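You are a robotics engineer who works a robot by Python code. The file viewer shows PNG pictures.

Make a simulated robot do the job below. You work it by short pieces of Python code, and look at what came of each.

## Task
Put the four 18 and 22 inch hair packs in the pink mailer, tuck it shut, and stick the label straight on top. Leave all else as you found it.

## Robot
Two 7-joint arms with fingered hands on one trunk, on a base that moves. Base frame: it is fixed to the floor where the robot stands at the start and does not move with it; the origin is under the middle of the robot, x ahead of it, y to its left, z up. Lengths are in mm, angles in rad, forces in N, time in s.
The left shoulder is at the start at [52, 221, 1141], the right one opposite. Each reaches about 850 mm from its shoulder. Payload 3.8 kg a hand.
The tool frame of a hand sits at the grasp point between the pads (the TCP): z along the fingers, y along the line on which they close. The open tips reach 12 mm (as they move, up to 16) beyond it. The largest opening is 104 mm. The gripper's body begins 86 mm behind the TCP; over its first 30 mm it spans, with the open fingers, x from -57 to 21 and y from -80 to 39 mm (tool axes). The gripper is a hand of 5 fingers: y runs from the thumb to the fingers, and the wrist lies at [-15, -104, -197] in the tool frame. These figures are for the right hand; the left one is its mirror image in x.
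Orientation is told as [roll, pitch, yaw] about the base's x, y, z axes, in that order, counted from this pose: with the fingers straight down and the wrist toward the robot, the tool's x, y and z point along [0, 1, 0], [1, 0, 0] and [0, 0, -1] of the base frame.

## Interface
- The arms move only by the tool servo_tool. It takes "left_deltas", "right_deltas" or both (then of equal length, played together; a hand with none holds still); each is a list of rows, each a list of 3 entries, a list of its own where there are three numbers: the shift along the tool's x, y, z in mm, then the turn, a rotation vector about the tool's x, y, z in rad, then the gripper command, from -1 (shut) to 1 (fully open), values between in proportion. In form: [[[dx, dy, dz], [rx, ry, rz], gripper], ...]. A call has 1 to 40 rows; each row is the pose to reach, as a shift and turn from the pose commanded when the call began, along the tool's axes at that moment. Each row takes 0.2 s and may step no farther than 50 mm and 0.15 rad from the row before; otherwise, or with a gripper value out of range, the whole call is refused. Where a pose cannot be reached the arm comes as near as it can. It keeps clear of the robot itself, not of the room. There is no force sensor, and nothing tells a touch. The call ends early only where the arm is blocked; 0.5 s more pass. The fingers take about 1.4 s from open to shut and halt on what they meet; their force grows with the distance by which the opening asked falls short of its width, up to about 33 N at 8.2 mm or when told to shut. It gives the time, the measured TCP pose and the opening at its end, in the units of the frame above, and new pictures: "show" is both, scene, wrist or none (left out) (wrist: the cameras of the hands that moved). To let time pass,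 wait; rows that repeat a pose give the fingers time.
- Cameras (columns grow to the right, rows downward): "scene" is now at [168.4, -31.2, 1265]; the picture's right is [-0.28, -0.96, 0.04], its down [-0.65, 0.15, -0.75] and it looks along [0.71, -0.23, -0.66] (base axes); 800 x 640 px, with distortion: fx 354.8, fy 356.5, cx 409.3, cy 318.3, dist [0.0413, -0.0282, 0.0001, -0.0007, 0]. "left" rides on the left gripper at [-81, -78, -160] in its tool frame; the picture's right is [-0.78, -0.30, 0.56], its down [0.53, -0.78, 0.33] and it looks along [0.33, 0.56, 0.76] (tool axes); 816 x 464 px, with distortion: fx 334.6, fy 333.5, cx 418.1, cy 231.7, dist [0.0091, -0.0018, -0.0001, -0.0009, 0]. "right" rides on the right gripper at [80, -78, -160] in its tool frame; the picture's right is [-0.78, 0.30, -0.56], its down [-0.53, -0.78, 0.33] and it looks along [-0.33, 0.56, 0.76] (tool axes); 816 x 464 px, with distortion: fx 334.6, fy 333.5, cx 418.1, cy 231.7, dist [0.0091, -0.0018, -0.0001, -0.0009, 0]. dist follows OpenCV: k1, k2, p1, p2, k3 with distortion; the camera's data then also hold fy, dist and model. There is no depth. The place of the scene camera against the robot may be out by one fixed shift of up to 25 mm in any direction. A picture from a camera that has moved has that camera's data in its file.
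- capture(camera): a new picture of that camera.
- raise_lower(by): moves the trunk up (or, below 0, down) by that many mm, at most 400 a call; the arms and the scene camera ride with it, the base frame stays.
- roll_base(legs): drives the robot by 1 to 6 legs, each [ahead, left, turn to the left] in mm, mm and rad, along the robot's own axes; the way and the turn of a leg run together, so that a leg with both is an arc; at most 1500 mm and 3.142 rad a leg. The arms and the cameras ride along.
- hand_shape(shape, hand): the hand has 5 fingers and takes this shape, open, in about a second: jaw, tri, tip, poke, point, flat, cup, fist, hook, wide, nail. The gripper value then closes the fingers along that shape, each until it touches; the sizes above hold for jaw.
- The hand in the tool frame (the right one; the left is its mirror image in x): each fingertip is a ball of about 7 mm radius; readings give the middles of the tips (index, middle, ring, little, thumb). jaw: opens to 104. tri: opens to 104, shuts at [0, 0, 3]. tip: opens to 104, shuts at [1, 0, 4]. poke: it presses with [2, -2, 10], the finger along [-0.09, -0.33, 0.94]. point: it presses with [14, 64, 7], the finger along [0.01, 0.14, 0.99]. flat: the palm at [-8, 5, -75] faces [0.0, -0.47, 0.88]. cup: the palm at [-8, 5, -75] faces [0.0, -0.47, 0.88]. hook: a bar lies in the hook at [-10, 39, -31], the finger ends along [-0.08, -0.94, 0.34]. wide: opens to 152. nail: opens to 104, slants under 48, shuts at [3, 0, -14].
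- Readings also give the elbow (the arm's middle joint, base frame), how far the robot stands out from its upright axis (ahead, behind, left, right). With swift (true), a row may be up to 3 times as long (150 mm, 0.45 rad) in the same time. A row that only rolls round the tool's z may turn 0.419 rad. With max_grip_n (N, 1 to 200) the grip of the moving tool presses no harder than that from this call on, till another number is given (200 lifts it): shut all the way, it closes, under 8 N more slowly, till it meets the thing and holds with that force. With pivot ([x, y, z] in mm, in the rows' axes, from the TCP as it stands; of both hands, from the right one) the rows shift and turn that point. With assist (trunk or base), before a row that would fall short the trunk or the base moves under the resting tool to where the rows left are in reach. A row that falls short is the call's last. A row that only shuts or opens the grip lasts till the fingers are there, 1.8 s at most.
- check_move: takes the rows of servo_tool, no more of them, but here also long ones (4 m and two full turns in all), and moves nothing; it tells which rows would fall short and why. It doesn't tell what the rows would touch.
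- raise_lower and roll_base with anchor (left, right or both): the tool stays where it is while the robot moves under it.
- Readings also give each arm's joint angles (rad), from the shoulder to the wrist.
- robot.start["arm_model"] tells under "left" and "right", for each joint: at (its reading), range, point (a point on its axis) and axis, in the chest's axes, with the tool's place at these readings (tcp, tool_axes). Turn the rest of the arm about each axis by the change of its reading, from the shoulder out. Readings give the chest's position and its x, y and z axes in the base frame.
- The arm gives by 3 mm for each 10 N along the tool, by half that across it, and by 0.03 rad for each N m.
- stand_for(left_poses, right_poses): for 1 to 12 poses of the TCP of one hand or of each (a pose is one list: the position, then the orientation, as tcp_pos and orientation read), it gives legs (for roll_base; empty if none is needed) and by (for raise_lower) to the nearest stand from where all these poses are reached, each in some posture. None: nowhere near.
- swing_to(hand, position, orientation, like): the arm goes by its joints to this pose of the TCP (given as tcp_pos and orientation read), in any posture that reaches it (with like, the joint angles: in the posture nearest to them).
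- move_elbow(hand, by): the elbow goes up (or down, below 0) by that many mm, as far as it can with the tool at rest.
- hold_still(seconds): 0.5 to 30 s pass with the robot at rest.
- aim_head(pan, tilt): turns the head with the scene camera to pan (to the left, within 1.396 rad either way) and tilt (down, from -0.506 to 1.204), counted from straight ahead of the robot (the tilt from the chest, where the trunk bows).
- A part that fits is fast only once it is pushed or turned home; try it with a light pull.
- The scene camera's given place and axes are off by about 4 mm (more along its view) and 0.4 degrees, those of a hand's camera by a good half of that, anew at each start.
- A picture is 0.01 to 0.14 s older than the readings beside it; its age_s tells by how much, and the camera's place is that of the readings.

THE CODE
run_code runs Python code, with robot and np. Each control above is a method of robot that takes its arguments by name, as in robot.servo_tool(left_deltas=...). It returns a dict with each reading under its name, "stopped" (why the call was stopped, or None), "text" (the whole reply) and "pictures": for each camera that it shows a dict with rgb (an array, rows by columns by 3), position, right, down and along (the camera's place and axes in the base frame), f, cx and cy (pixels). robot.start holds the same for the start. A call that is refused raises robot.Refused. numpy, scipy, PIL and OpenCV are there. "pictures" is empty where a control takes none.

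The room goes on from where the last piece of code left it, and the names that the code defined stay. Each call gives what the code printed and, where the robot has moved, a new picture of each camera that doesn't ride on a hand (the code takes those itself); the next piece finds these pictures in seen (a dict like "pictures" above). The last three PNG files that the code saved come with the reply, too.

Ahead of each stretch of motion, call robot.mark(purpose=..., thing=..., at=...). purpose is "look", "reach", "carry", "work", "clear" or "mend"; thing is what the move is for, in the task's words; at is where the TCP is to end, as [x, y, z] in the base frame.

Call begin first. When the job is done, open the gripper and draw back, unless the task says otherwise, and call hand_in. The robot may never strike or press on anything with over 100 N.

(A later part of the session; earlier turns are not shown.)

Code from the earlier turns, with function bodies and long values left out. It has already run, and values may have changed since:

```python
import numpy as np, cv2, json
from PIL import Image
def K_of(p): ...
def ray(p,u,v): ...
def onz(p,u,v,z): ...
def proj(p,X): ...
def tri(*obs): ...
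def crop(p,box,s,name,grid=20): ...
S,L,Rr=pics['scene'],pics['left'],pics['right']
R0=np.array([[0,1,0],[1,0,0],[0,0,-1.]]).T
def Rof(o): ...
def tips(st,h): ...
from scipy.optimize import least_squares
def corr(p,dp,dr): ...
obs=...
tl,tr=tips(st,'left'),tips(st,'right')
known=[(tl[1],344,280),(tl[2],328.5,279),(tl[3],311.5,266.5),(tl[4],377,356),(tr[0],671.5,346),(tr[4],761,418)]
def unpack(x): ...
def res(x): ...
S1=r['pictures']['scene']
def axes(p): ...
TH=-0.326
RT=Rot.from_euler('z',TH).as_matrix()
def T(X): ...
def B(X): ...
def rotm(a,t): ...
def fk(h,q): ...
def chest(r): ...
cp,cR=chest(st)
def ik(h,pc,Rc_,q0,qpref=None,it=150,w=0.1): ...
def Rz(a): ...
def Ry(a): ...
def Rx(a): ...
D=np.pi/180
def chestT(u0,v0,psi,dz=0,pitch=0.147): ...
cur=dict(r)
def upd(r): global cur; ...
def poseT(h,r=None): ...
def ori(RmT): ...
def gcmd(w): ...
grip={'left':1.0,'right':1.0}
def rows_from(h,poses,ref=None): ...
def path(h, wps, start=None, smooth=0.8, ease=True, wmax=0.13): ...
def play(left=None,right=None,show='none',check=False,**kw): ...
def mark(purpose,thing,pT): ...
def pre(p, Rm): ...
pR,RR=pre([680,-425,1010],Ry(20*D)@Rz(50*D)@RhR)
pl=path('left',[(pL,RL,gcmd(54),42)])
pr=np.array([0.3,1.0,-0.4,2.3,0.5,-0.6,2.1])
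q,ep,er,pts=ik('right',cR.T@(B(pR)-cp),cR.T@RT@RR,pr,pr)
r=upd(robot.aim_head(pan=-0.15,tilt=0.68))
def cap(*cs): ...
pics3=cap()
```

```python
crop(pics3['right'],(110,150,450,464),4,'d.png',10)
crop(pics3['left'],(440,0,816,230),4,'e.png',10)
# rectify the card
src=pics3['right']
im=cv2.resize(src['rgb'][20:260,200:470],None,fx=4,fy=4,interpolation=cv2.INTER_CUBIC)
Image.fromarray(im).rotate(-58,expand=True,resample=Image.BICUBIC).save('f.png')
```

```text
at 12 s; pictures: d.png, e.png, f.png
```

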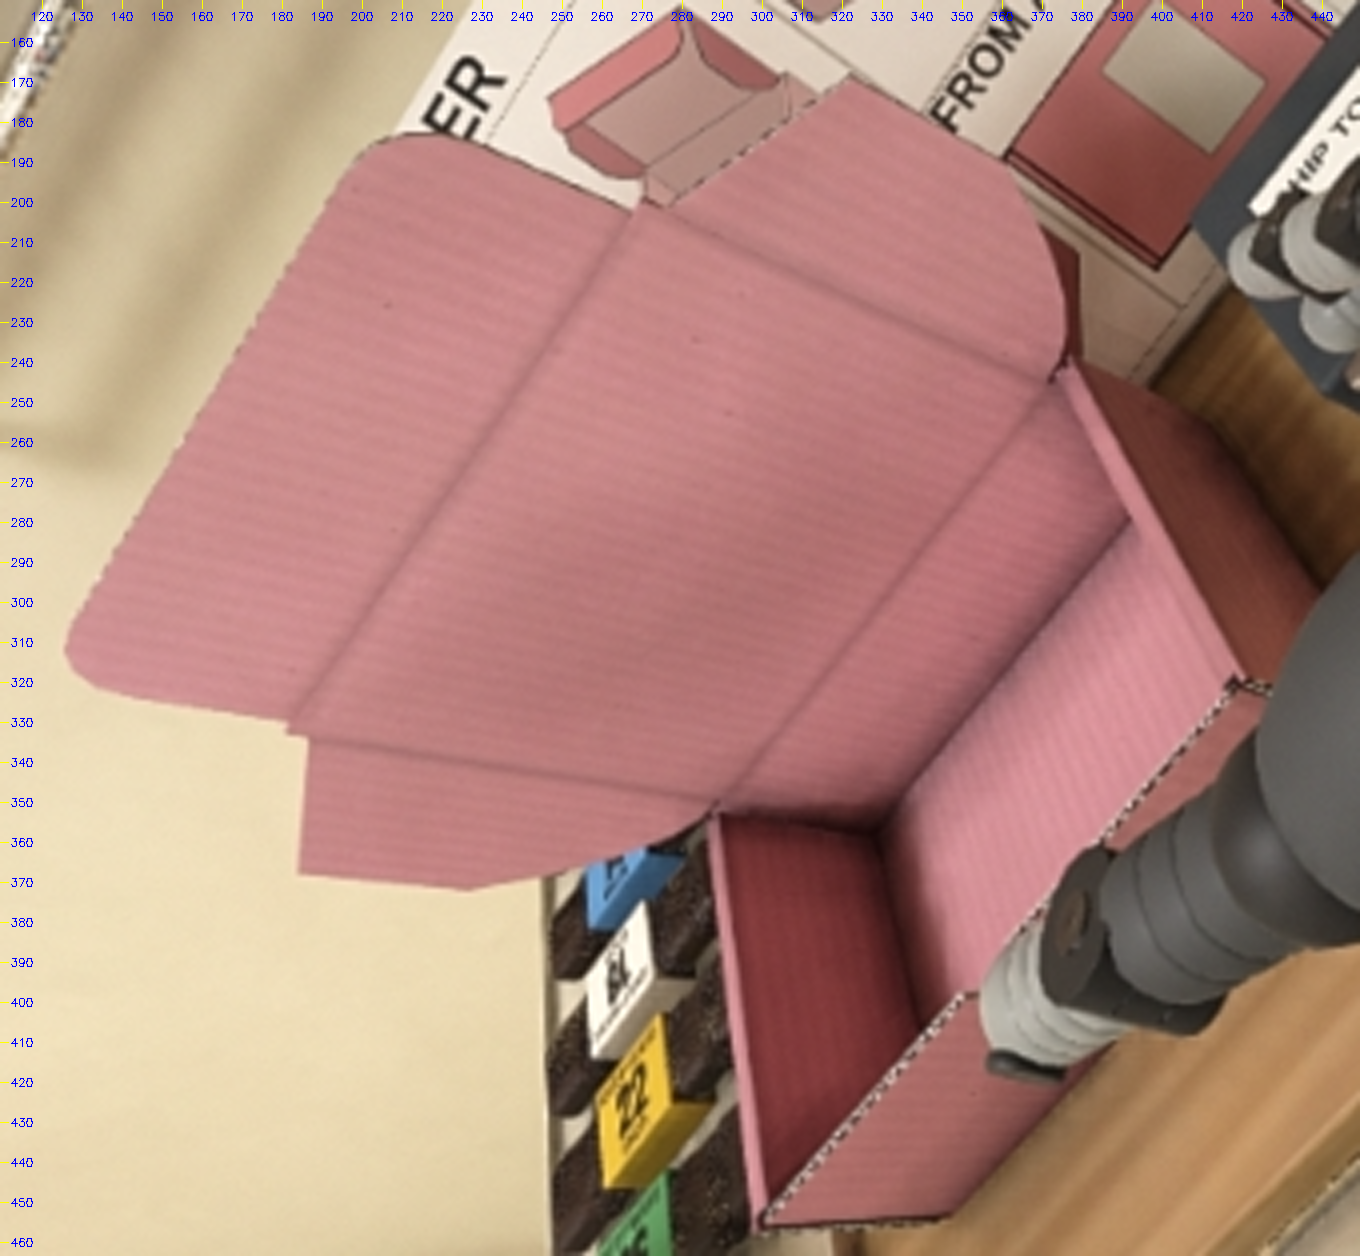

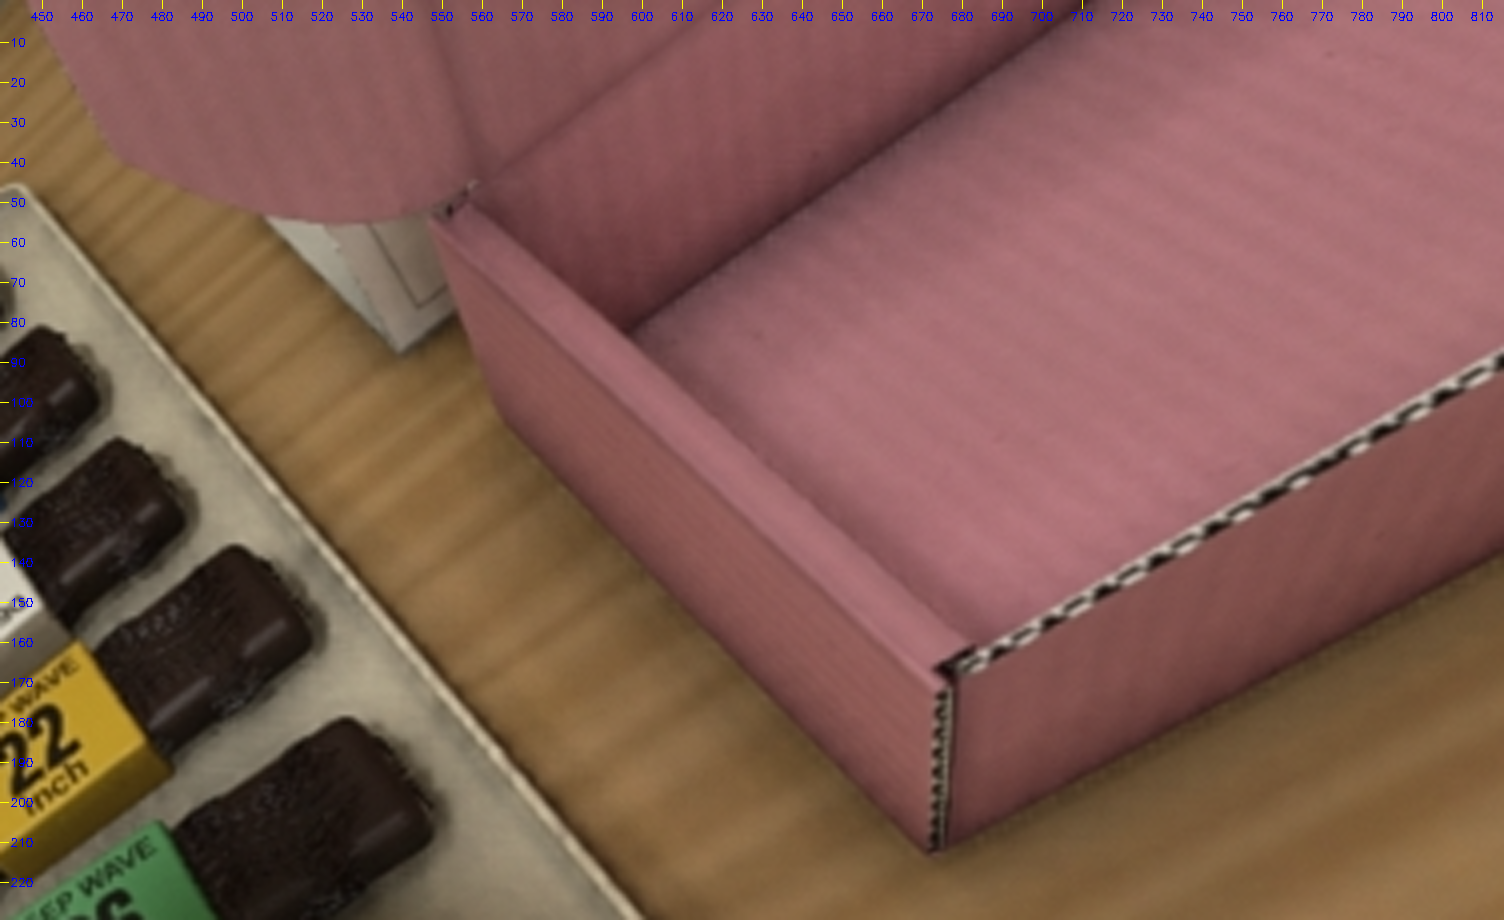

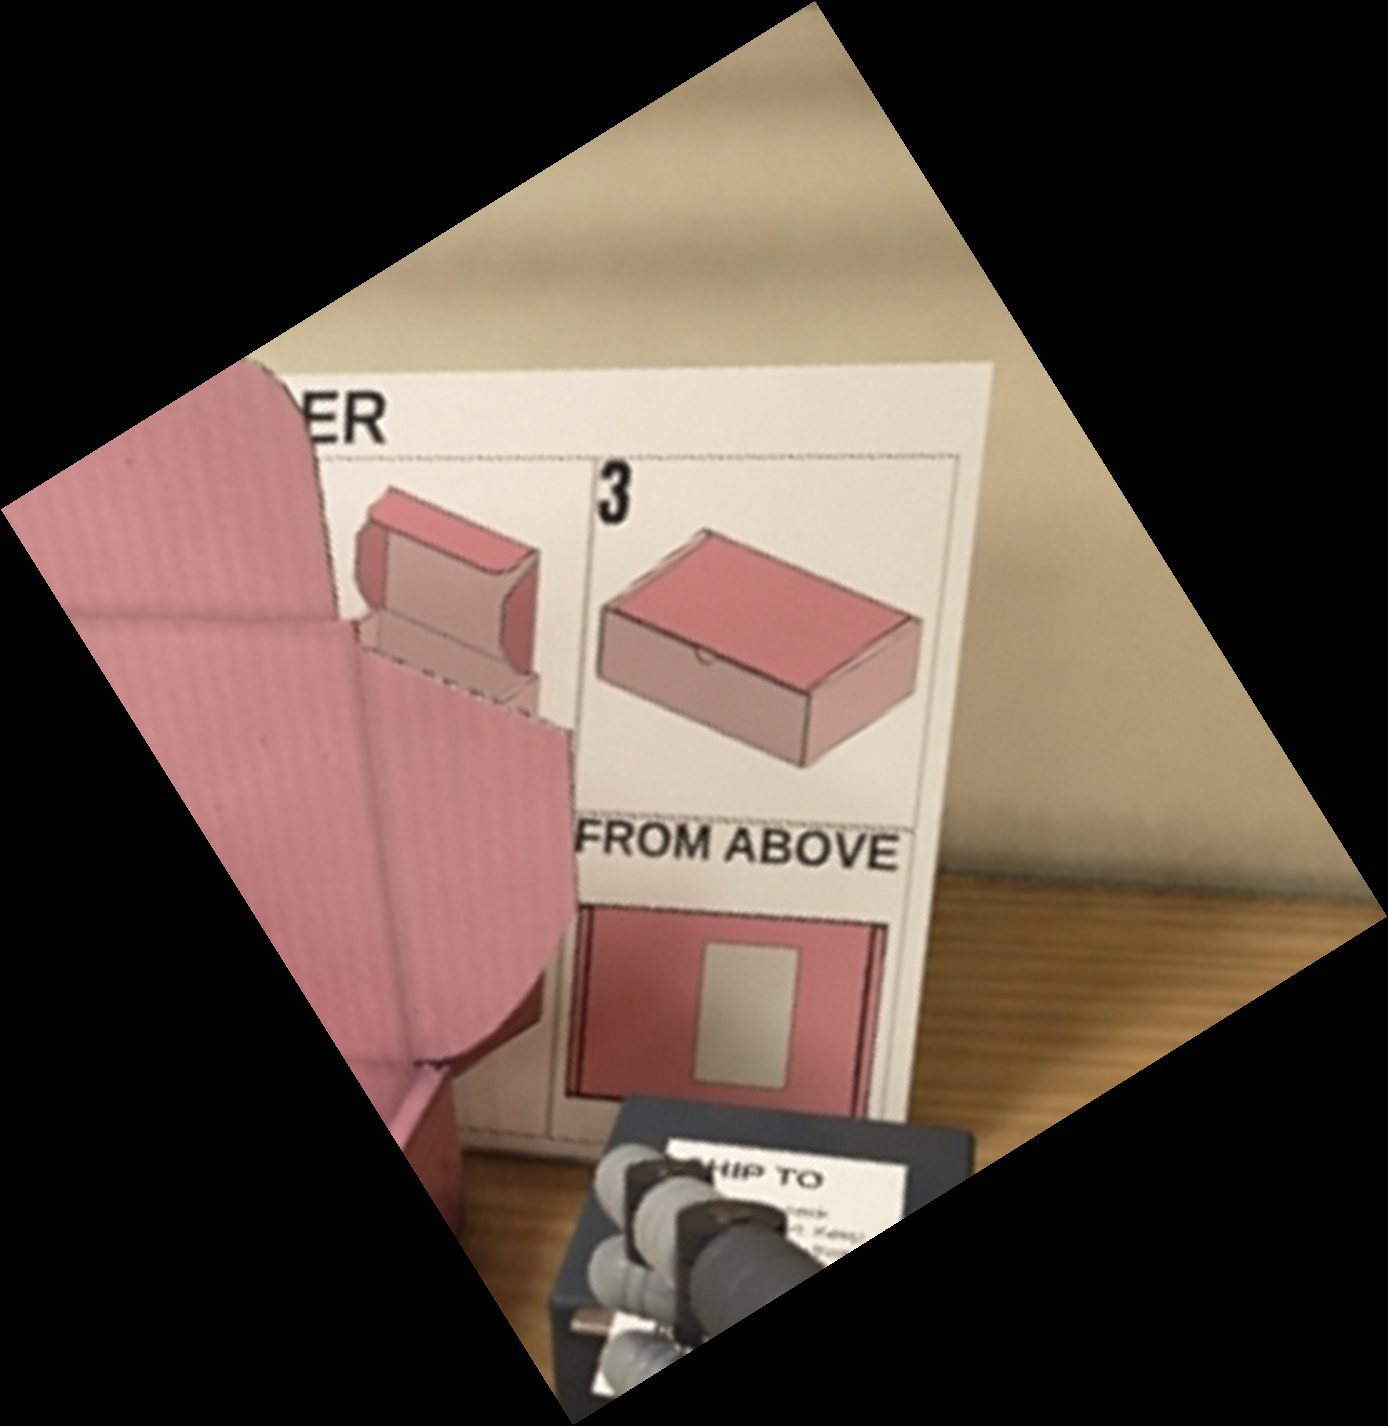

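```python
views={'S0':(S,'scene',0.),'L0':(L,'left',0),'R0':(Rr,'right',0),'S1':(S1,'scene',0.),'S3':(pics3['scene'],'scene',cur['robot x, y, heading'][2]),'L3':(pics3['left'],'left',0),'R3':(pics3['right'],'right',0)}
O={}
def add(v,**kw):
    for n,uv in kw.items(): O.setdefault(n,[]).append((v,*uv))
for n,l in obs.items():
    if n in('b1','b2','wing','BRt'): continue
    for k,u,v in l: add(k+'0',**{n:(u,v)})
add('S0',wR=(631,173.5));add('R0',wR=(666,65))
add('L0',p1FR=(523,80),p1BR=(518,60),p1BL=(482,79),p1FL=(487,99.5),p2BR=(510.5,23),p2BL=(475.8,42))
add('L3',p1BL=(464.5,296.5),p1BR=(512.8,266.3),p1FR=(537.5,308.8),p1FL=(483.8,337.8),
 p2BL=(437.3,232.5),p2BR=(479,204.5),p2FR=(495,235),p2FL=(452,264.5),p2FRb=(503.8,242),p2FLb=(461.3,269.5),
 p3BL=(422.8,186.5),p3BR=(459.3,159.8),p3FR=(473.8,182),p3FL=(436,212.8),p3FRb=(482.8,192),p3FLb=(445.3,219.8),
 p4BL=(404,157),p4BR=(437.3,129.8),p4FR=(448.5,150),p4FL=(414,178),
 p5BL=(392.5,125.3),p5BR=(422,99.5),p5FR=(432.3,114.5),p5FL=(400.3,141.8),p6BR=(401.3,77.5),p6FR=(409,92),
 FLb=(673.3,212.8),FLt=(677,167.5),hL=(560,45.3))
add('S3',p1BL=(232.8,374.8),p1BR=(276,366.2),p1FR=(277.8,393.7),p1FL=(232,403.3),
 p2BL=(237.5,330.2),p2BR=(276.7,324.5),p2FR=(277.3,345.8),p2FL=(236.2,353.7),p2FRb=(280.2,354.2),p2FLb=(241.5,362.5),
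 p3BL=(243.7,300),p3BR=(279.5,294.2),p3FR=(281.5,312.8),p3FL=(243.5,319.2),p3FRb=(283.8,321.2),p3FLb=(247.8,328.2),
 p4BL=(241.5,275.8),p4BR=(275.2,270.3),p4FR=(276.8,286.5),p4FL=(241.3,292.8),
 p5BL=(245.2,251.5),p5BR=(276.5,247.5),p5FR=(277.5,262.5),p5FL=(245.3,266.7),p6BR=(270.3,226.7),p6FR=(270.7,239.8),
 FLb=(373.3,368.3),FLt=(370.8,335),FRt=(538.3,305.8),FRb=(527,337.5),lidL=(348.3,166),lidR=(507.8,149.8),wL=(303,192.3),wR=(543.3,167),
 wLr=(348.8,171.8),wRr=(508.8,155.8),hL=(357.8,262),hR=(490.8,242.5),lTL=(548.5,244),lTR=(588,238),lBR=(630.8,281),lBL=(587.3,289),foot=(492,590),red=(708,458))
add('R3',lidL=(181,333),lidR=(270.3,198.8),wL=(184,368),wR=(322.3,167.8),wLr=(186.5,334.3),wRr=(276.5,201.3),hL=(290,349.5),hR=(372,245.3),
 FLt=(300,455.5),FRt=(419,320.3),FLb=(347,453.8),p4BR=(271,374.8),p4FL=(257.5,414.3),p4FR=(273.3,395.8),p3BR=(275.3,402.8),p3FL=(260.5,446.5),p3FR=(277.8,424),card=(300.5,31),lTL=(422,202))
add('S1',lidL=(192.9,266.9),lidR=(305.9,259.5),wL=(155.9,283.9),wR=(331.9,268.9),FLb=(213.9,409.5),FLt=(210.5,376.5),FRt=(337.9,348.9),FRb=(336.5,376.9),
 lTL=(348.5,317.7),lTR=(374.3,313.7),lBR=(396.3,332.7),lBL=(369.9,338.7),red=(469,442.5),card=(340,224.5))
tl3,tr3=tips(cur,'left'),tips(cur,'right')
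KN=[('S0',X,u,v,1.5) for X,u,v in known]+[('S1',tr[0],391.5,407,2),('S1',tr[4],458,442,2),
 ('L3',tl3[0],420,244.5,1.5),('L3',tl3[1],400.5,258,1.5),('L3',tl3[2],377,268.5,1.5),('S3',tl3[0],223.5,307,1.5),('R3',tr3[0],426.5,214.5,2)]
def mk(cal,p,cam,head,ex=np.zeros(6)):
    A=axes(p)
    if cam=='scene': return corr(p,Rz(head)@cal['shift']+A@cal[cam][:3]+ex[:3],A@cal[cam][3:]+ex[3:])
    return corr(p,A@cal[cam][:3]+ex[:3],A@cal[cam][3:]+ex[3:])
def bundle():
    vn=list(views); pn=[n for n in O if len(O[n])>1]
    def un(x):
        cal={'shift':x[:3],'scene':x[3:9],'left':x[9:15],'right':x[15:21]}
        ex=x[21:21+6*len(vn)].reshape(-1,6)
        return cal,ex,{v:mk(cal,*views[v],ex[i]) for i,v in enumerate(vn)},x[21+6*len(vn):].reshape(-1,3)
    idx={v:[(i,u,w) for i,n in enumerate(pn) for vv,u,w in O[n] if vv==v] for v in vn}
    def f(x):
        cal,ex,C,P=un(x); r=[]
        for v in vn:
            a=np.array(idx[v]); r+=list(((proj(C[v],P[a[:,0].astype(int)])-a[:,1:])/0.6).ravel())
        for v,X,u,w,s in KN: r+=list((proj(C[v],X)[0]-[u,w])/s)
        r+=list(cal['shift']/15)+list(cal['scene']/[2.5,2.5,4,.005,.005,.005])
        for h in['left','right']: r+=list(cal[h]/[1.5,1.5,2.5,.003,.003,.003])
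        r+=list((ex/[.8,.8,.8,.002,.002,.002]).ravel())
        return np.array(r)
    z={'shift':np.array([-6,7,-18.]),'scene':np.zeros(6),'left':np.zeros(6),'right':np.zeros(6)}
    x0=np.r_[z['shift'],np.zeros(18+6*len(vn)),np.concatenate([tri(*[(mk(z,*views[v]),u,w) for v,u,w in O[n]])[0] for n in pn])]
    s=least_squares(f,x0,x_scale='jac',loss='soft_l1',max_nfev=25)
    cal,ex,C,P=un(s.x); print('cost',s.cost,len(s.fun))
    return cal,dict(zip(vn,ex)),C,dict(zip(pn,P))
cal,EX,C,PT=bundle()
for k,v in cal.items(): print(k,np.round(v,4).tolist())
for k,v in EX.items(): print(k,np.round(v,4).tolist())
for n in sorted(PT): print(n,T(PT[n]),[round(float(np.linalg.norm(proj(C[v],PT[n])[0]-[u,w])),1) for v,u,w in O[n]])
for v,X,u,w,s in KN: print(v,proj(C[v],X)[0]-[u,w])
```

```text
cost 46.322113449584855 369
shift [-9.6662, 4.2036, -17.1823]
scene [-0.1335, 0.3065, 0.6563, 0.0036, -0.0067, -0.0004]
left [-0.8677, 0.2237, 2.1178, -0.0001, -0.0002, -0.0019]
right [1.2778, -0.1927, -2.6223, 0.0015, 0.0006, 0.0013]
S0 [-0.0824, 0.8807, -0.0536, 0.0013, 0.0004, 0.0009]
L0 [-0.2506, -0.2474, -0.0912, -0.0003, -0.0003, -0.0008]
R0 [-0.0153, 0.0732, 0.2013, 0.0001, -0.0006, -0.0001]
S1 [0.0844, -0.017, 0.34, -0.0005, -0.0003, 0.0013]
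S3 [-0.2735, -0.6434, -0.3131, -0.0011, 0.0002, -0.0015]
L3 [0.6146, 0.3898, 0.063, 0.0001, 0.0001, 0.0018]
R3 [-0.1449, -0.0714, -0.1726, 0.0001, -0.0, -0.0003]
FLb [772.3 -99.2 800.7] [1.0, 1.0, 0.4, 0.5, 0.1, 0.6, 0.2]
FLt [ 773.4 -100.7  873.6] [0.1, 0.7, 0.4, 0.1]
FRb [ 770.  -346.4  802.1] [0.3, 0.7, 0.9, 0.7]
FRt [ 770.9 -345.4  874.5] [0.5, 0.9, 0.4, 0.5, 0.2]
card [1127.9 -509.1 1064.6] [0.0, 0.1, 0.3, 0.4]
foot [ 528.4 -343.3    5.5] [0.4, 0.4, 0.2, 0.4]
hL [ 931.5 -109.8  873.9] [0.3, 1.4, 0.7]
hR [ 926.2 -337.3  877.9] [0.0, 0.0]
lBL [ 787.  -435.1  873.4] [0.7, 0.3, 0.3, 0.2]
lBR [ 784.4 -508.   876.9] [0.4, 0.5, 0.2, 0.4]
lTL [ 901.4 -434.6  875.3] [0.4, 0.2, 0.4, 0.5, 0.6]
lTR [ 902.3 -511.   875.4] [0.8, 0.2, 0.2, 0.5]
lidL [ 930.8 -109.5 1028.6] [0.2, 0.2, 0.5]
lidR [ 933.3 -335.1 1028.6] [0.1, 0.0, 0.2]
p1BL [788.3  86.7 826.8] [0.3, 0.2, 0.7]
p1BR [791.4  32.2 824.1] [0.1, 0.2, 0.3]
p1FL [745.2  84.9 826.8] [0.9, 0.2, 0.5]
p1FR [746.   30.3 828.2] [0.6, 0.1, 1.4]
p2BL [867.3  85.9 828.7] [0.5, 0.3, 0.5]
p2BR [869.1  31.2 825.6] [0.2, 0.3, 0.3]
p2FL [825.   85.4 826.8] [0.1, 0.1]
p2FLb [825.3  85.3 805.3] [0.1, 0.2]
p2FR [830.4  32.5 821.7] [0.4, 1.0]
p2FRb [826.3  31.  806.4] [0.1, 0.2]
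p3BL [941.5  82.5 821. ] [0.3, 0.4]
p3BR [938.6  26.6 823.8] [0.3, 0.4, 0.0]
p3FL [893.3  79.4 824.8] [0.3, 0.3, 0.1]
p3FLb [891.3  78.7 805.7] [0.3, 0.3]
p3FR [898.3  24.7 823.3] [0.8, 1.3, 0.3]
p3FRb [894.5  24.6 804.9] [0.1, 0.1]
p4BL [1002.1   88.9  823.4] [0.0, 0.0]
p4BR [1002.1   32.4  824.6] [0.3, 0.3, 0.1]
p4FL [958.1  86.9 824.3] [0.5, 0.7, 0.1]
p4FR [959.   31.2 824.7] [1.2, 0.7, 1.6]
p5BL [1041.8   78.4  844.4] [0.1, 0.1]
p5BR [1075.8   31.2  820.4] [0.3, 0.5]
p5FL [1073.6   97.   788.4] [0.2, 0.3]
p5FR [1067.6   34.   794. ] [0.7, 1.0]
p6BR [1173.9   45.8  806.3] [0.2, 0.3]
p6FR [1166.2   51.1  781.2] [0.2, 0.3]
red [ 568.  -607.8  660.6] [0.1, 0.1, 0.1, 0.2]
tabBR [1252.3 -769.8  805. ] [0.1, 0.1]
tabFL [702.1 176.4 797.3] [0.3, 0.2]
wL [930.7 -46.5 999.3] [0.3, 0.2, 0.3]
wLr [ 930.3 -109.1 1021.8] [0.4, 0.4]
wR [ 932.3 -399.6  998.7] [0.6, 0.3, 0.4, 0.4, 1.0]
wRr [ 929.9 -336.9 1022. ] [0.2, 0.2]
S0 [0.9 0.7]
S0 [-0.2  0.4]
S0 [-0.2  1.2]
S0 [-0.8 -0.7]
S0 [ 0.8 -0.1]
S0 [-0.6  1. ]
S1 [ 0.9 -1.1]
S1 [ 0.3 -0.5]
L3 [0.2 0.9]
L3 [-1.8  0.1]
L3 [-1.1 -0.6]
S3 [0.9 0.8]
R3 [ 0.7 -1.3]
at 12 s; pictures: none, as the robot has not moved
```

```python
add('L3',p6BL=(374.8,101.5),p6FL=(381,116.5))
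for k in range(1,7):
    for v in ['L3','S3']:
        q={n[2:]:T(onz(C[v],u,w,825.5)) for n in O if n[:2]==f'p{k}' and len(n)==4 for vv,u,w in O[n] if vv==v}
        if len(q)==4:
            cen=np.mean(list(q.values()),0); a=(q['BL']+q['FL']-q['BR']-q['FR'])/2; b=(q['BL']+q['BR']-q['FL']-q['FR'])/2
            print(k,v,cen,'len',np.linalg.norm(a).round(1),'wid',np.linalg.norm(b).round(1),'yaw',round(np.arctan2(-a[0],a[1])/D,1),round(np.arctan2(b[1],b[0])/D,1))
        else: print(k,v,q)
print('ends',[T(onz(C['S3'],u,v,815)) for u,v in [(191,403),(318,378)]])
print('tray rim',[T(onz(C['S3'],u,v,812)) for u,v in [(190,428),(260,413),(333,396),(336,380),(309,226),(215,237)]])
print('tray rim',[T(onz(C['L3'],u,v,812)) for u,v in [(470,363),(540,326),(620,284),(620,252),(447,48)]])
print('floor back',T(onz(C['S3'],483.8,275.3,803.5)),T(onz(C['S3'],367,293.5,803.5)),T(onz(C['L3'],597,83,803.5)),T(onz(C['R3'],329,356,803.5)))
print('back-left bottom',T(onz(C['L3'],565.8,104.5,800.5)))
def onu(p,u,v,U):
    o,d=ray(p,u,v);o=T(o);d=T(d); return o+d*(U-o[0])/d[0]
print('flap top',onu(C['S3'],370,106,931),onu(C['S3'],495,97,931),onu(C['R3'],128,306,931),onu(C['R3'],197,190,931))
print('wing edge',[onu(C['S3'],u,v,931) for u,v in [(303,192.3),(311,232),(325,248),(340,258),(350,260.5)]])
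```

```text
1 L3 [768.   58.8 825.5] len 54.9 wid 43.5 yaw 1.6 1.6
1 S3 [768.   59.  825.5] len 55.6 wid 44.8 yaw 0.3 2.8
2 L3 [848.1  59.1 825.5] len 54.4 wid 42.2 yaw 1.3 0.2
2 S3 [848.5  58.5 825.5] len 55.9 wid 44.0 yaw -0.5 1.1
3 L3 [916.2  52.7 825.5] len 54.2 wid 41.8 yaw 2.3 2.5
3 S3 [914.8  52.6 825.5] len 55.9 wid 44.0 yaw 0.7 2.8
4 L3 [979.5  59.7 825.5] len 55.3 wid 41.3 yaw 1.6 1.0
4 S3 [978.3  59.1 825.5] len 56.0 wid 44.3 yaw 2.6 2.8
5 L3 [1048.6   57.1  825.5] len 55.4 wid 38.8 yaw 1.2 2.4
5 S3 [1046.4   56.5  825.5] len 55.3 wid 46.2 yaw -0.0 2.2
6 L3 [1122.1   69.2  825.5] len 54.8 wid 40.8 yaw -0.2 0.1
6 S3 {'BR': array([1143.5,   40.7,  825.5]), 'FR': array([1097.2,   39.9,  825.5])}
ends [array([766. , 140.1, 815. ]), array([764.7, -20.9, 815. ])]
tray rim [array([731.6, 137.6, 812. ]), array([731.4,  55.4, 812. ]), array([733.3, -37.7, 812. ]), array([757.5, -44.4, 812. ]), array([1151.4,  -33.6,  812. ]), array([1151.1,  149.7,  812. ])]
tray rim [array([734.6, 112.8, 812. ]), array([736.5,  38.5, 812. ]), array([738.2, -33.8, 812. ]), array([760.6, -48.4, 812. ]), array([1141. ,  -35.5,  812. ])]
floor back [ 927.4 -338.8  803.5] [ 929.2 -117.3  803.5] [ 927.9 -131.9  803.5] [ 929.4 -112.9  803.5]
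back-left bottom [931.4 -98.2 800.5]
flap top [ 931.  -142.1 1095.3] [ 931.  -300.2 1096.1] [ 931.  -137.7 1095. ] [ 931.  -310.8 1096.1]
wing edge [array([931. , -46.2, 999.5]), array([931. , -45.3, 938.9]), array([931. , -60.6, 908.5]), array([931. , -80.4, 886.3]), array([931. , -95.4, 878.7])]
at 12 s; pictures: none, as the robot has not moved
```

```python
def projT(p,X): return proj(p,B(np.atleast_2d(X)))
def overlay(p,box,s,name,lines=(),pts=(),grid=10):
    crop(p,box,s,name,grid); im=np.array(Image.open(name)); x0,y0=box[:2]
    f=lambda X:((projT(p,X)-[x0,y0]+.5)*s)
    for l in lines:
        col=(0,255,255)
        if isinstance(l,tuple): l,col=l
        l=np.array(l,float); d=np.concatenate([np.linspace(l[i],l[i+1],6) for i in range(len(l)-1)])
        cv2.polylines(im,[np.clip(f(d),-5000,5000).round().astype(np.int32)],False,col,1,cv2.LINE_AA)
    for X in pts: cv2.circle(im,tuple(int(a) for a in f(X)[0].round()),3,(255,0,0),-1)
    Image.fromarray(im).save(name)
def toolgrid(h,x,r=None):
    p,Rm=poseT(h,r); ls=[]
    for y in range(-80,81,20): ls.append(([p+Rm@[x,y,-120],p+Rm@[x,y,20]],(255,255,0) if y==0 else (0,255,255)))
    for z in range(-120,21,20): ls.append(([p+Rm@[x,-80,z],p+Rm@[x,80,z]],(255,255,0) if z==0 else (0,255,255)))
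    return ls
def bright(p,g=0.6):
    q=dict(p); q['rgb']=(255*(p['rgb']/255.)**g).astype(np.uint8); return q
overlay(bright(C['L3']),(220,140,520,440),4,'a.png',toolgrid('left',-6),T(tl3))
overlay(bright(C['S3']),(90,210,260,390),6,'b.png',toolgrid('left',-6),T(tl3))
overlay(C['L3'],(440,230,650,390),6,'c.png',[([[733,130,812],[733,-40,812]],(255,0,0)),([[746.5,90,803],[746.5,30,803]],(0,255,0))])
```

```text
at 12 s; pictures: a.png, b.png, c.png
```

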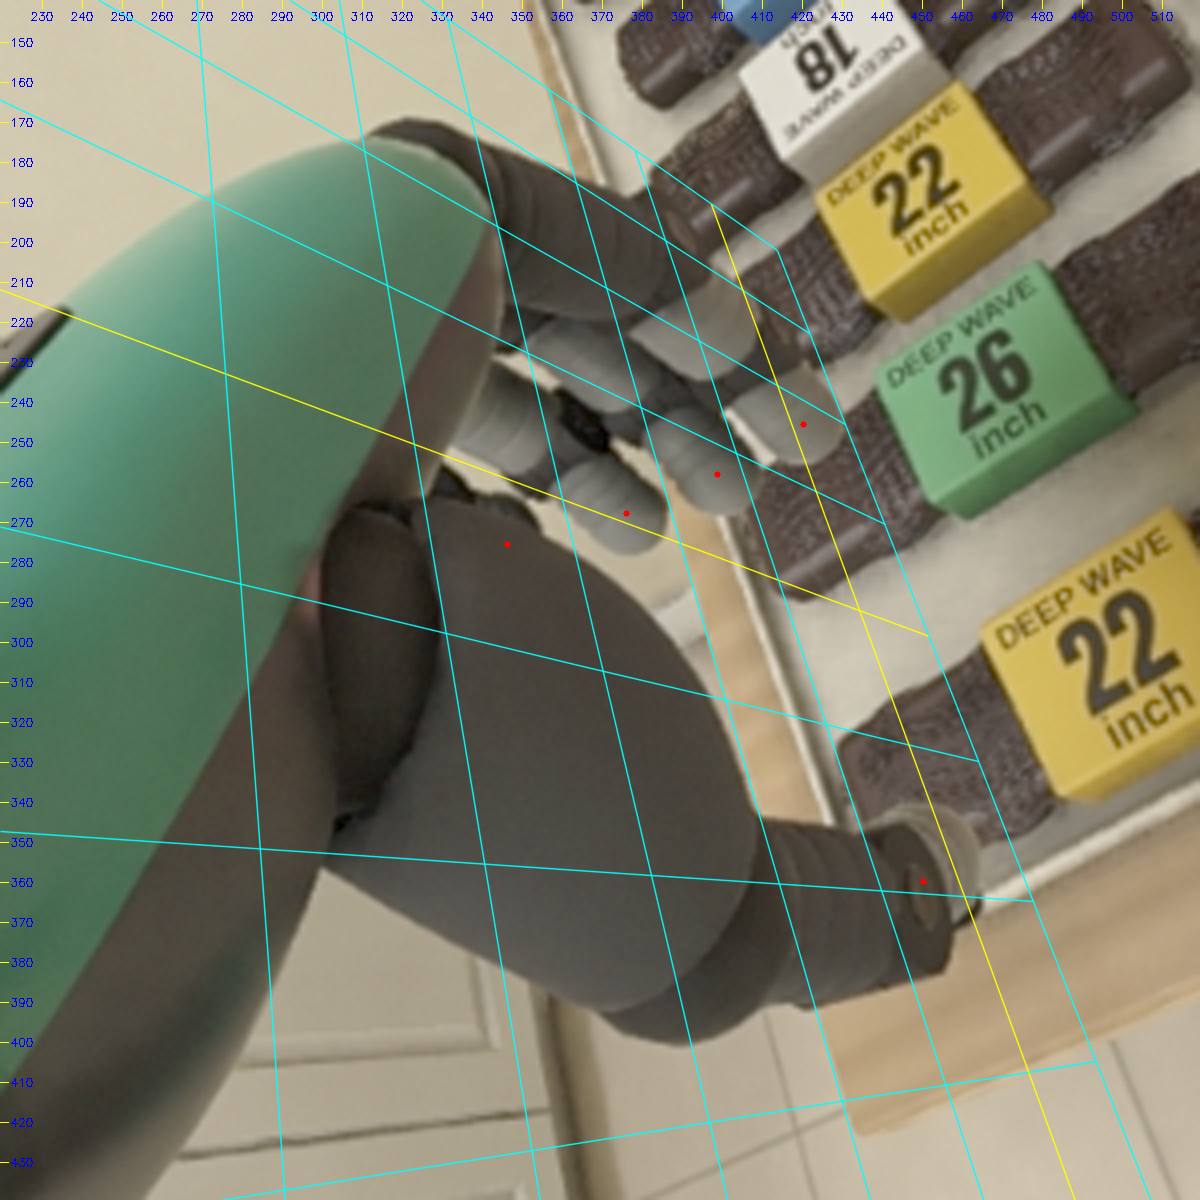

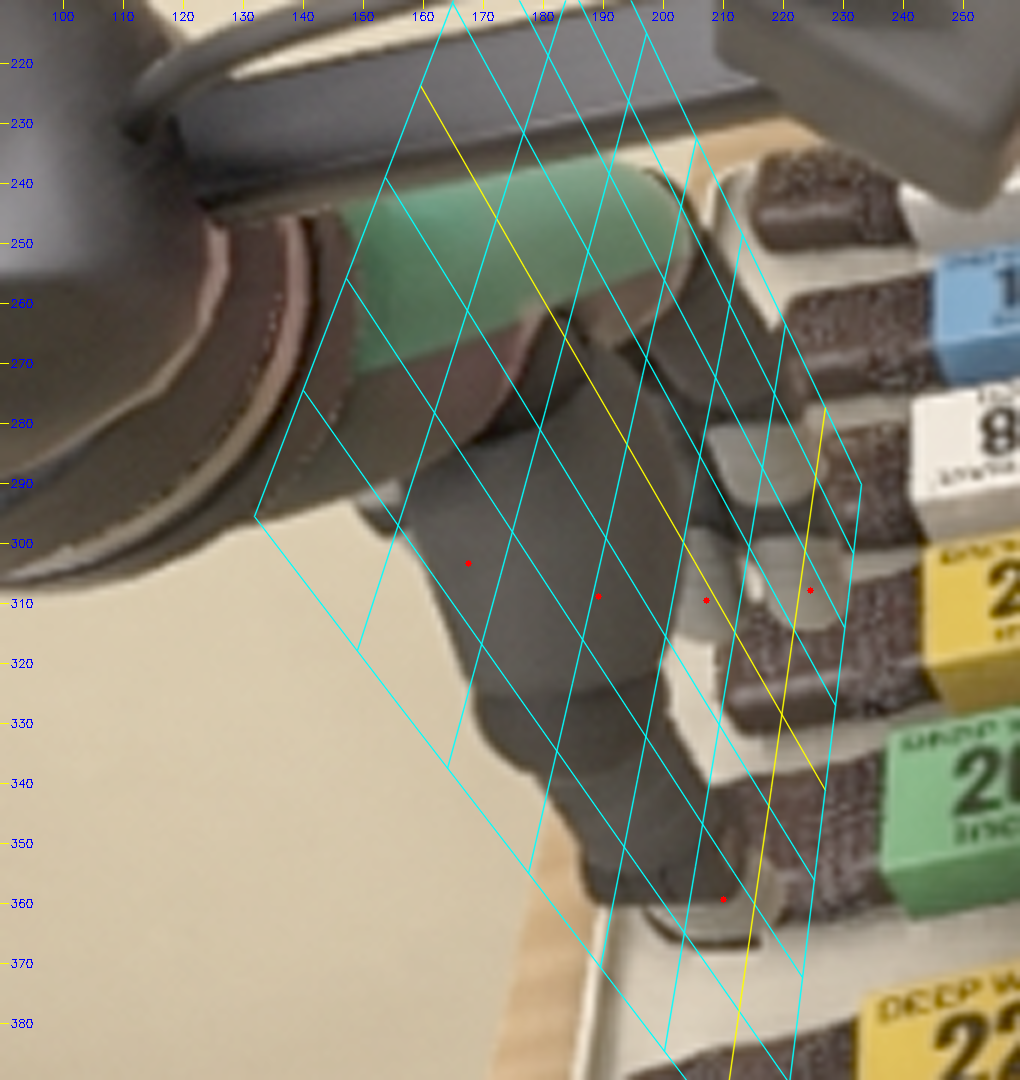

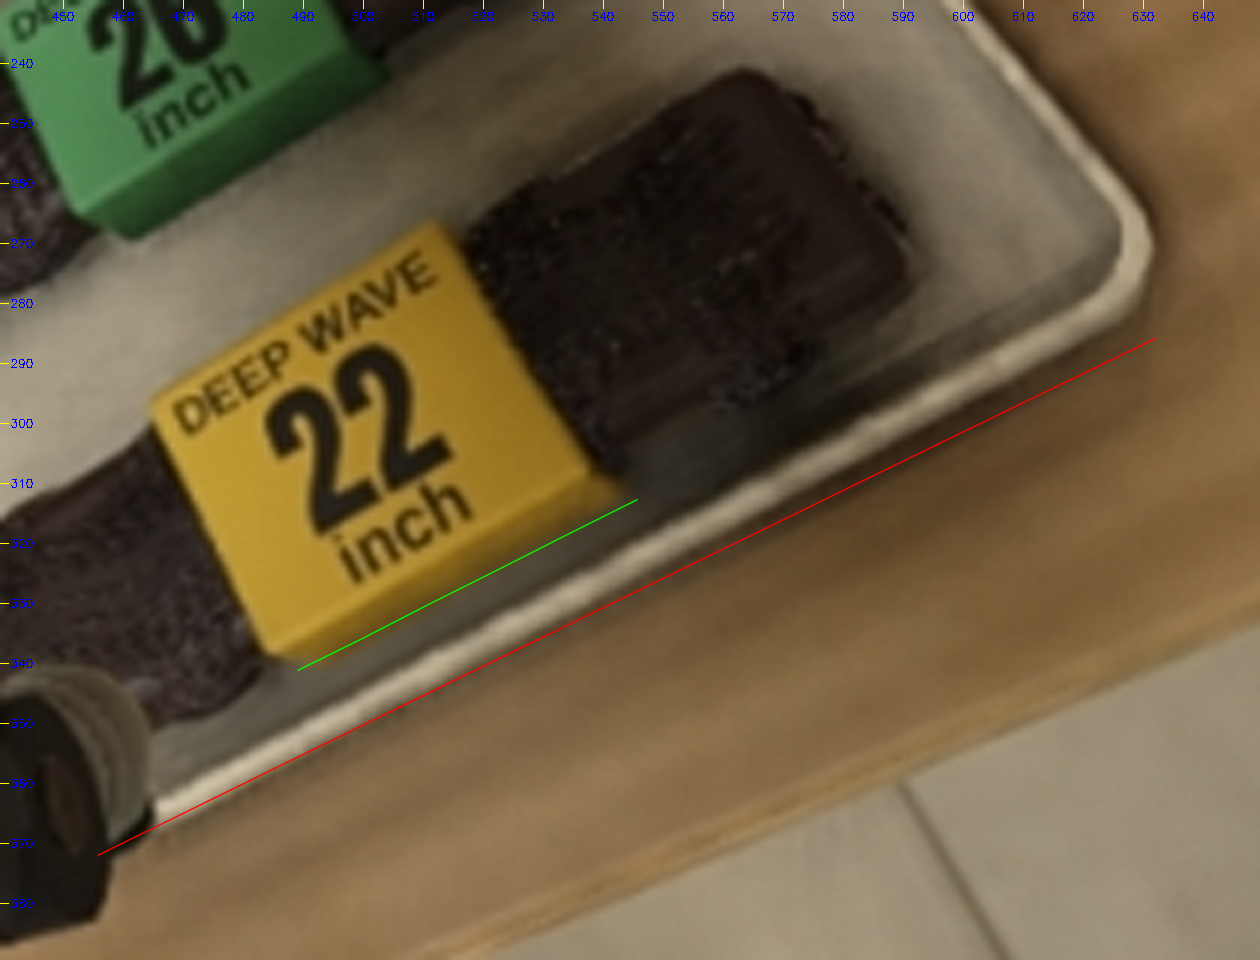

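```python
def cam(c,r=None):
    p=robot.capture(camera=c)['pictures'][c]
    return mk(cal,p,c,cur['robot x, y, heading'][2],EX['S3'] if c=='scene' else np.zeros(6))
def shots(*cs): return {c:cam(c) for c in cs or ['scene','left','right']}
def save(P,*cs):
    for c in cs: Image.fromarray(P[c]['rgb']).save(c+'.png')
Rg=Rz(1.5*D)@R0
pg=np.array([770,55,823.])
mark('reach','the first 22 inch hair pack',pg)
pl=path('left',[(pg+[0,0,45],Rg,gcmd(50),35),(pg,Rg,gcmd(50),14)])
print(play(left=pl,check=True))
play(left=pl)
P4=shots('left','scene')
crop(bright(P4['left']),(280,130,640,440),3,'a.png',20)
```

```text
every row is in reach
left fingertips at the last pose, as now bent (base frame): [[778.0, -211.0, 818.0], [783.0, -195.0, 818.0], [789.0, -180.0, 822.0], [795.0, -165.0, 834.0], [714.0, -185.0, 819.0]]
left 8 rows; at [769.7  55.  821.7] err [-0.3  0.  -1.3] rot err 0.008 open 50.5 elbow [ 586.7  383.6 1074. ] q [1.361, 0.981, -1.616, 2.257, -2.592, 1.384, -1.597]
at 14 s; pictures: scene, a.png
```

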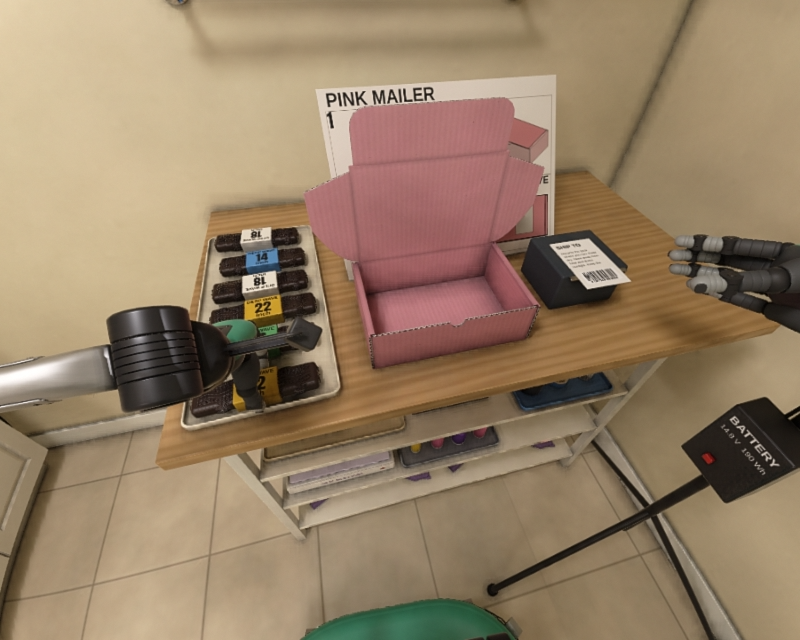

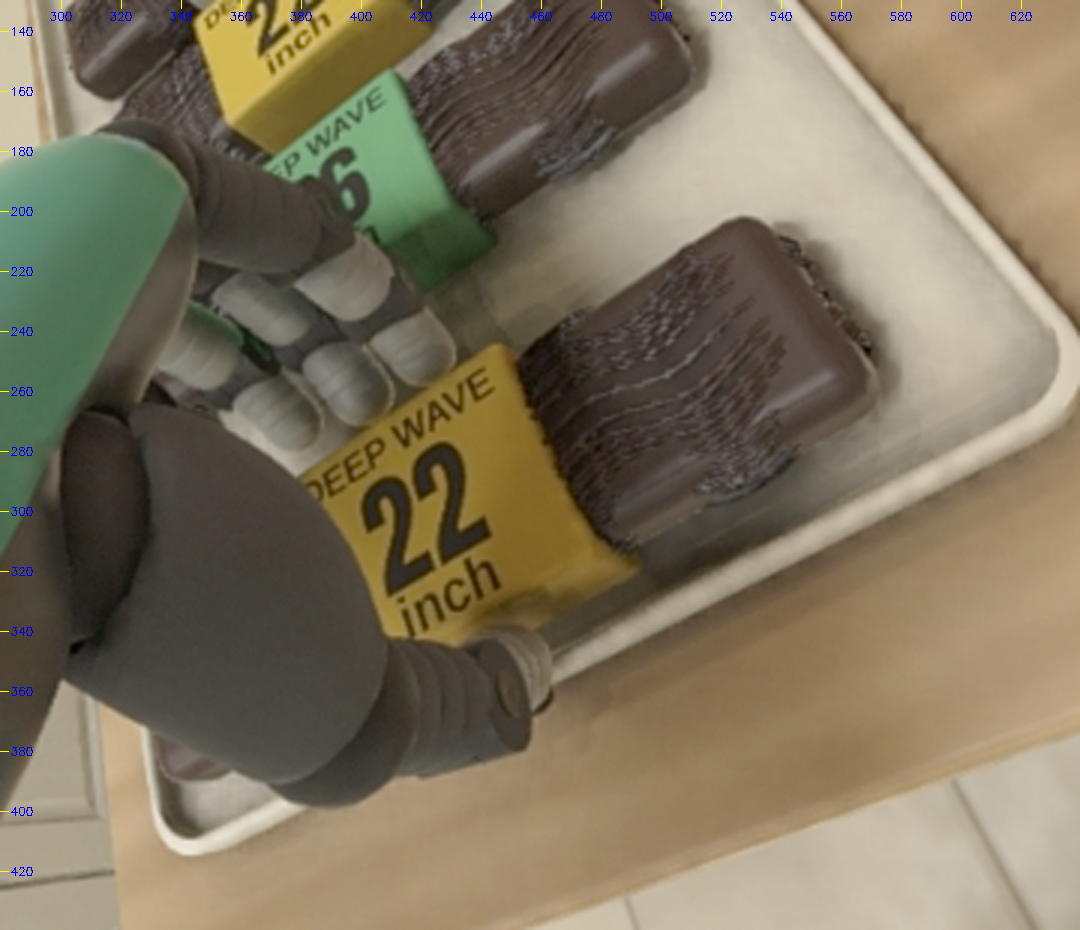

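```python
def setgrip(h,g,**kw):
    r=upd(robot.servo_tool(**{h+'_deltas':[[[0,0,0],[0,0,0],g]]},show='none',**kw)); grip[h]=g
    print(h,'opening',r[h+'_opening'],r[h+'_fingertips']); return r
setgrip('left',-1,max_grip_n=10)
BOXV=-223.5; BYAW=-0.7*D
Rb=Rz(BYAW)@Ry(-28*D)@R0
pb=np.array([880,BOXV-4,834.])
p0,Rg=poseT('left')
pl=path('left',[(p0+[3,0,35],Rg,-1,18),([800,0,915],Rz(BYAW)@Ry(-8*D)@R0,-1,40),([845,-170,925],Rz(BYAW)@Ry(-22*D)@R0,-1,42),([866,BOXV-4,912],Rb,-1,35),(pb+[0,0,25],Rb,-1,28),(pb,Rb,-1,12)])
print(len(pl),play(left=pl,check=True))
```

```text
left opening 39.5 [[-6.6, 24.3, 3.5], [10.7, 25.0, 4.0], [27.2, 23.9, 1.6], [43.2, 23.5, -12.1], [0.7, -31.5, 2.1]]
16 every row is in reach
left fingertips at the last pose, as now bent (base frame): [[784.0, -512.0, 843.0], [789.0, -496.0, 843.0], [792.0, -481.0, 845.0], [791.0, -463.0, 856.0], [739.0, -490.0, 817.0]]
at 15 s; pictures: scene
```

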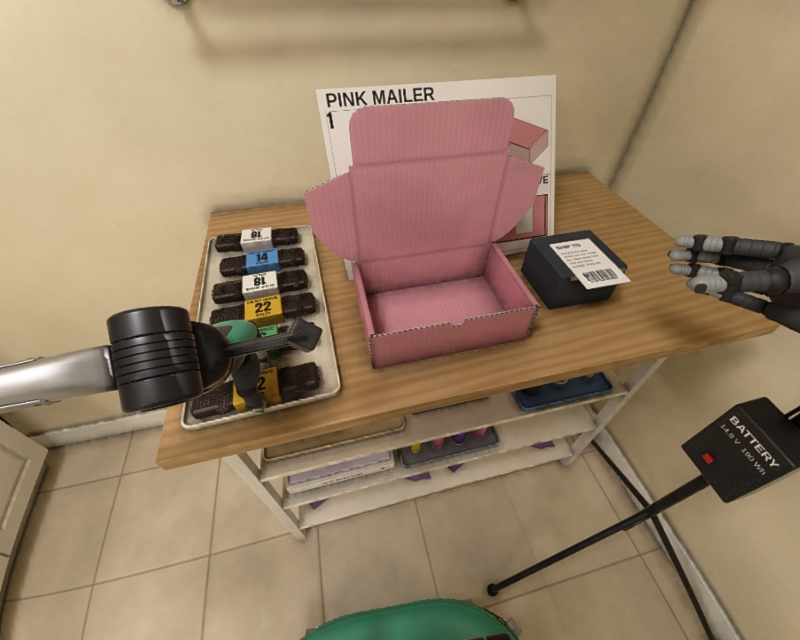

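```python
mark('carry','the first 22 inch hair pack',pb)
pl=path('left',[(p0+[3,0,35],Rg,-1,18),([800,5,918],Rz(BYAW)@Ry(-8*D)@R0,-1,40),([845,-170,925],Rz(BYAW)@Ry(-22*D)@R0,-1,42),([866,BOXV-4,912],Rb,-1,35),(pb+[-3,0,22],Rb,-1,25)])
play(left=pl)
P=shots(); save(P,'left','right')
```

```text
left 15 rows; at [ 878.3 -227.9  856.5] err [ 1.3 -0.4  0.5] rot err 0.012 open 38.1 elbow [ 668.   101.9 1078.5] q [1.525, -0.059, -1.845, 1.365, -2.873, 1.45, -1.304]
at 19 s; pictures: scene, left.png, right.png
```

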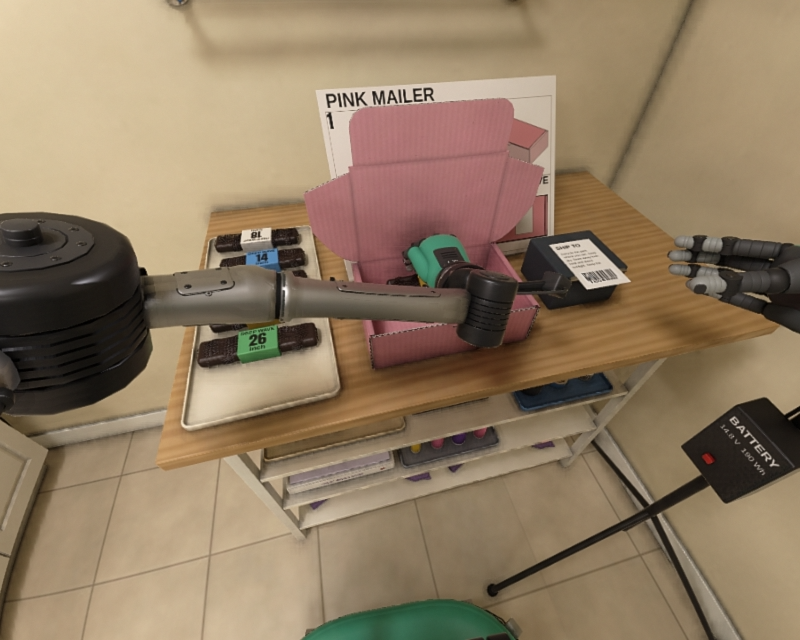

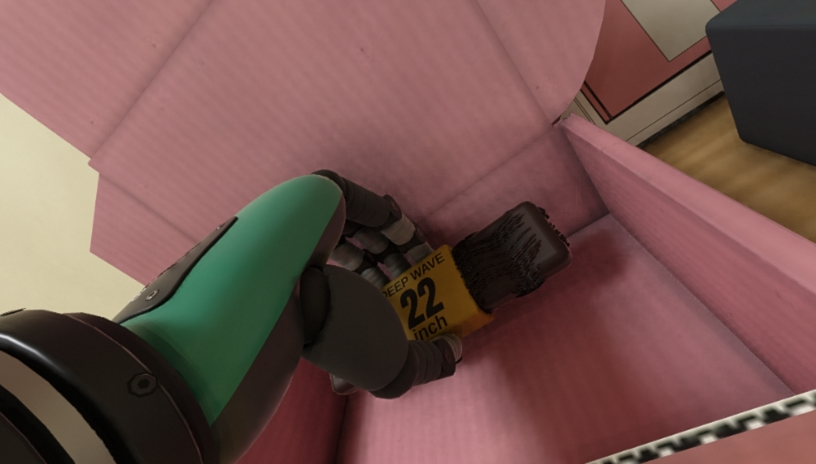

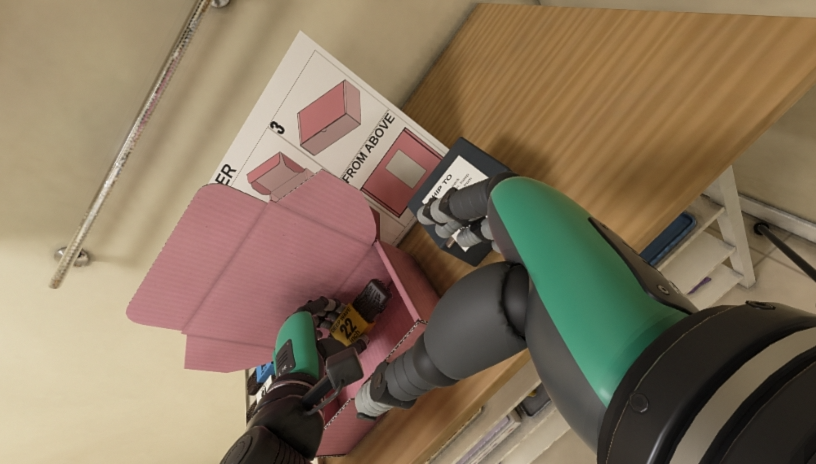

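```python
pl=path('left',[(pb+[2,0,1],Rb,-1,11)])
play(left=pl)
mark('clear','the first 22 inch hair pack',[850,-215,925])
setgrip('left',gcmd(52))
P=shots(); crop(bright(P['left']),(280,100,680,440),3,'a.png',20); crop(bright(P['right']),(250,230,450,460),4,'b.png',20)
```

```text
left 4 rows; at [ 883.1 -227.2  835. ] err [1.1 0.3 0. ] rot err 0.008 open 38.1 elbow [ 665.5   97.3 1073.7] q [1.513, -0.068, -1.887, 1.326, -2.869, 1.4, -1.271]
left opening 52.2 [[-5.9, 32.7, 3.7], [11.3, 33.3, 3.2], [28.1, 33.3, 0.3], [42.0, 35.6, -12.4], [0.1, -33.9, 3.2]]
at 21 s; pictures: scene, a.png, b.png
```

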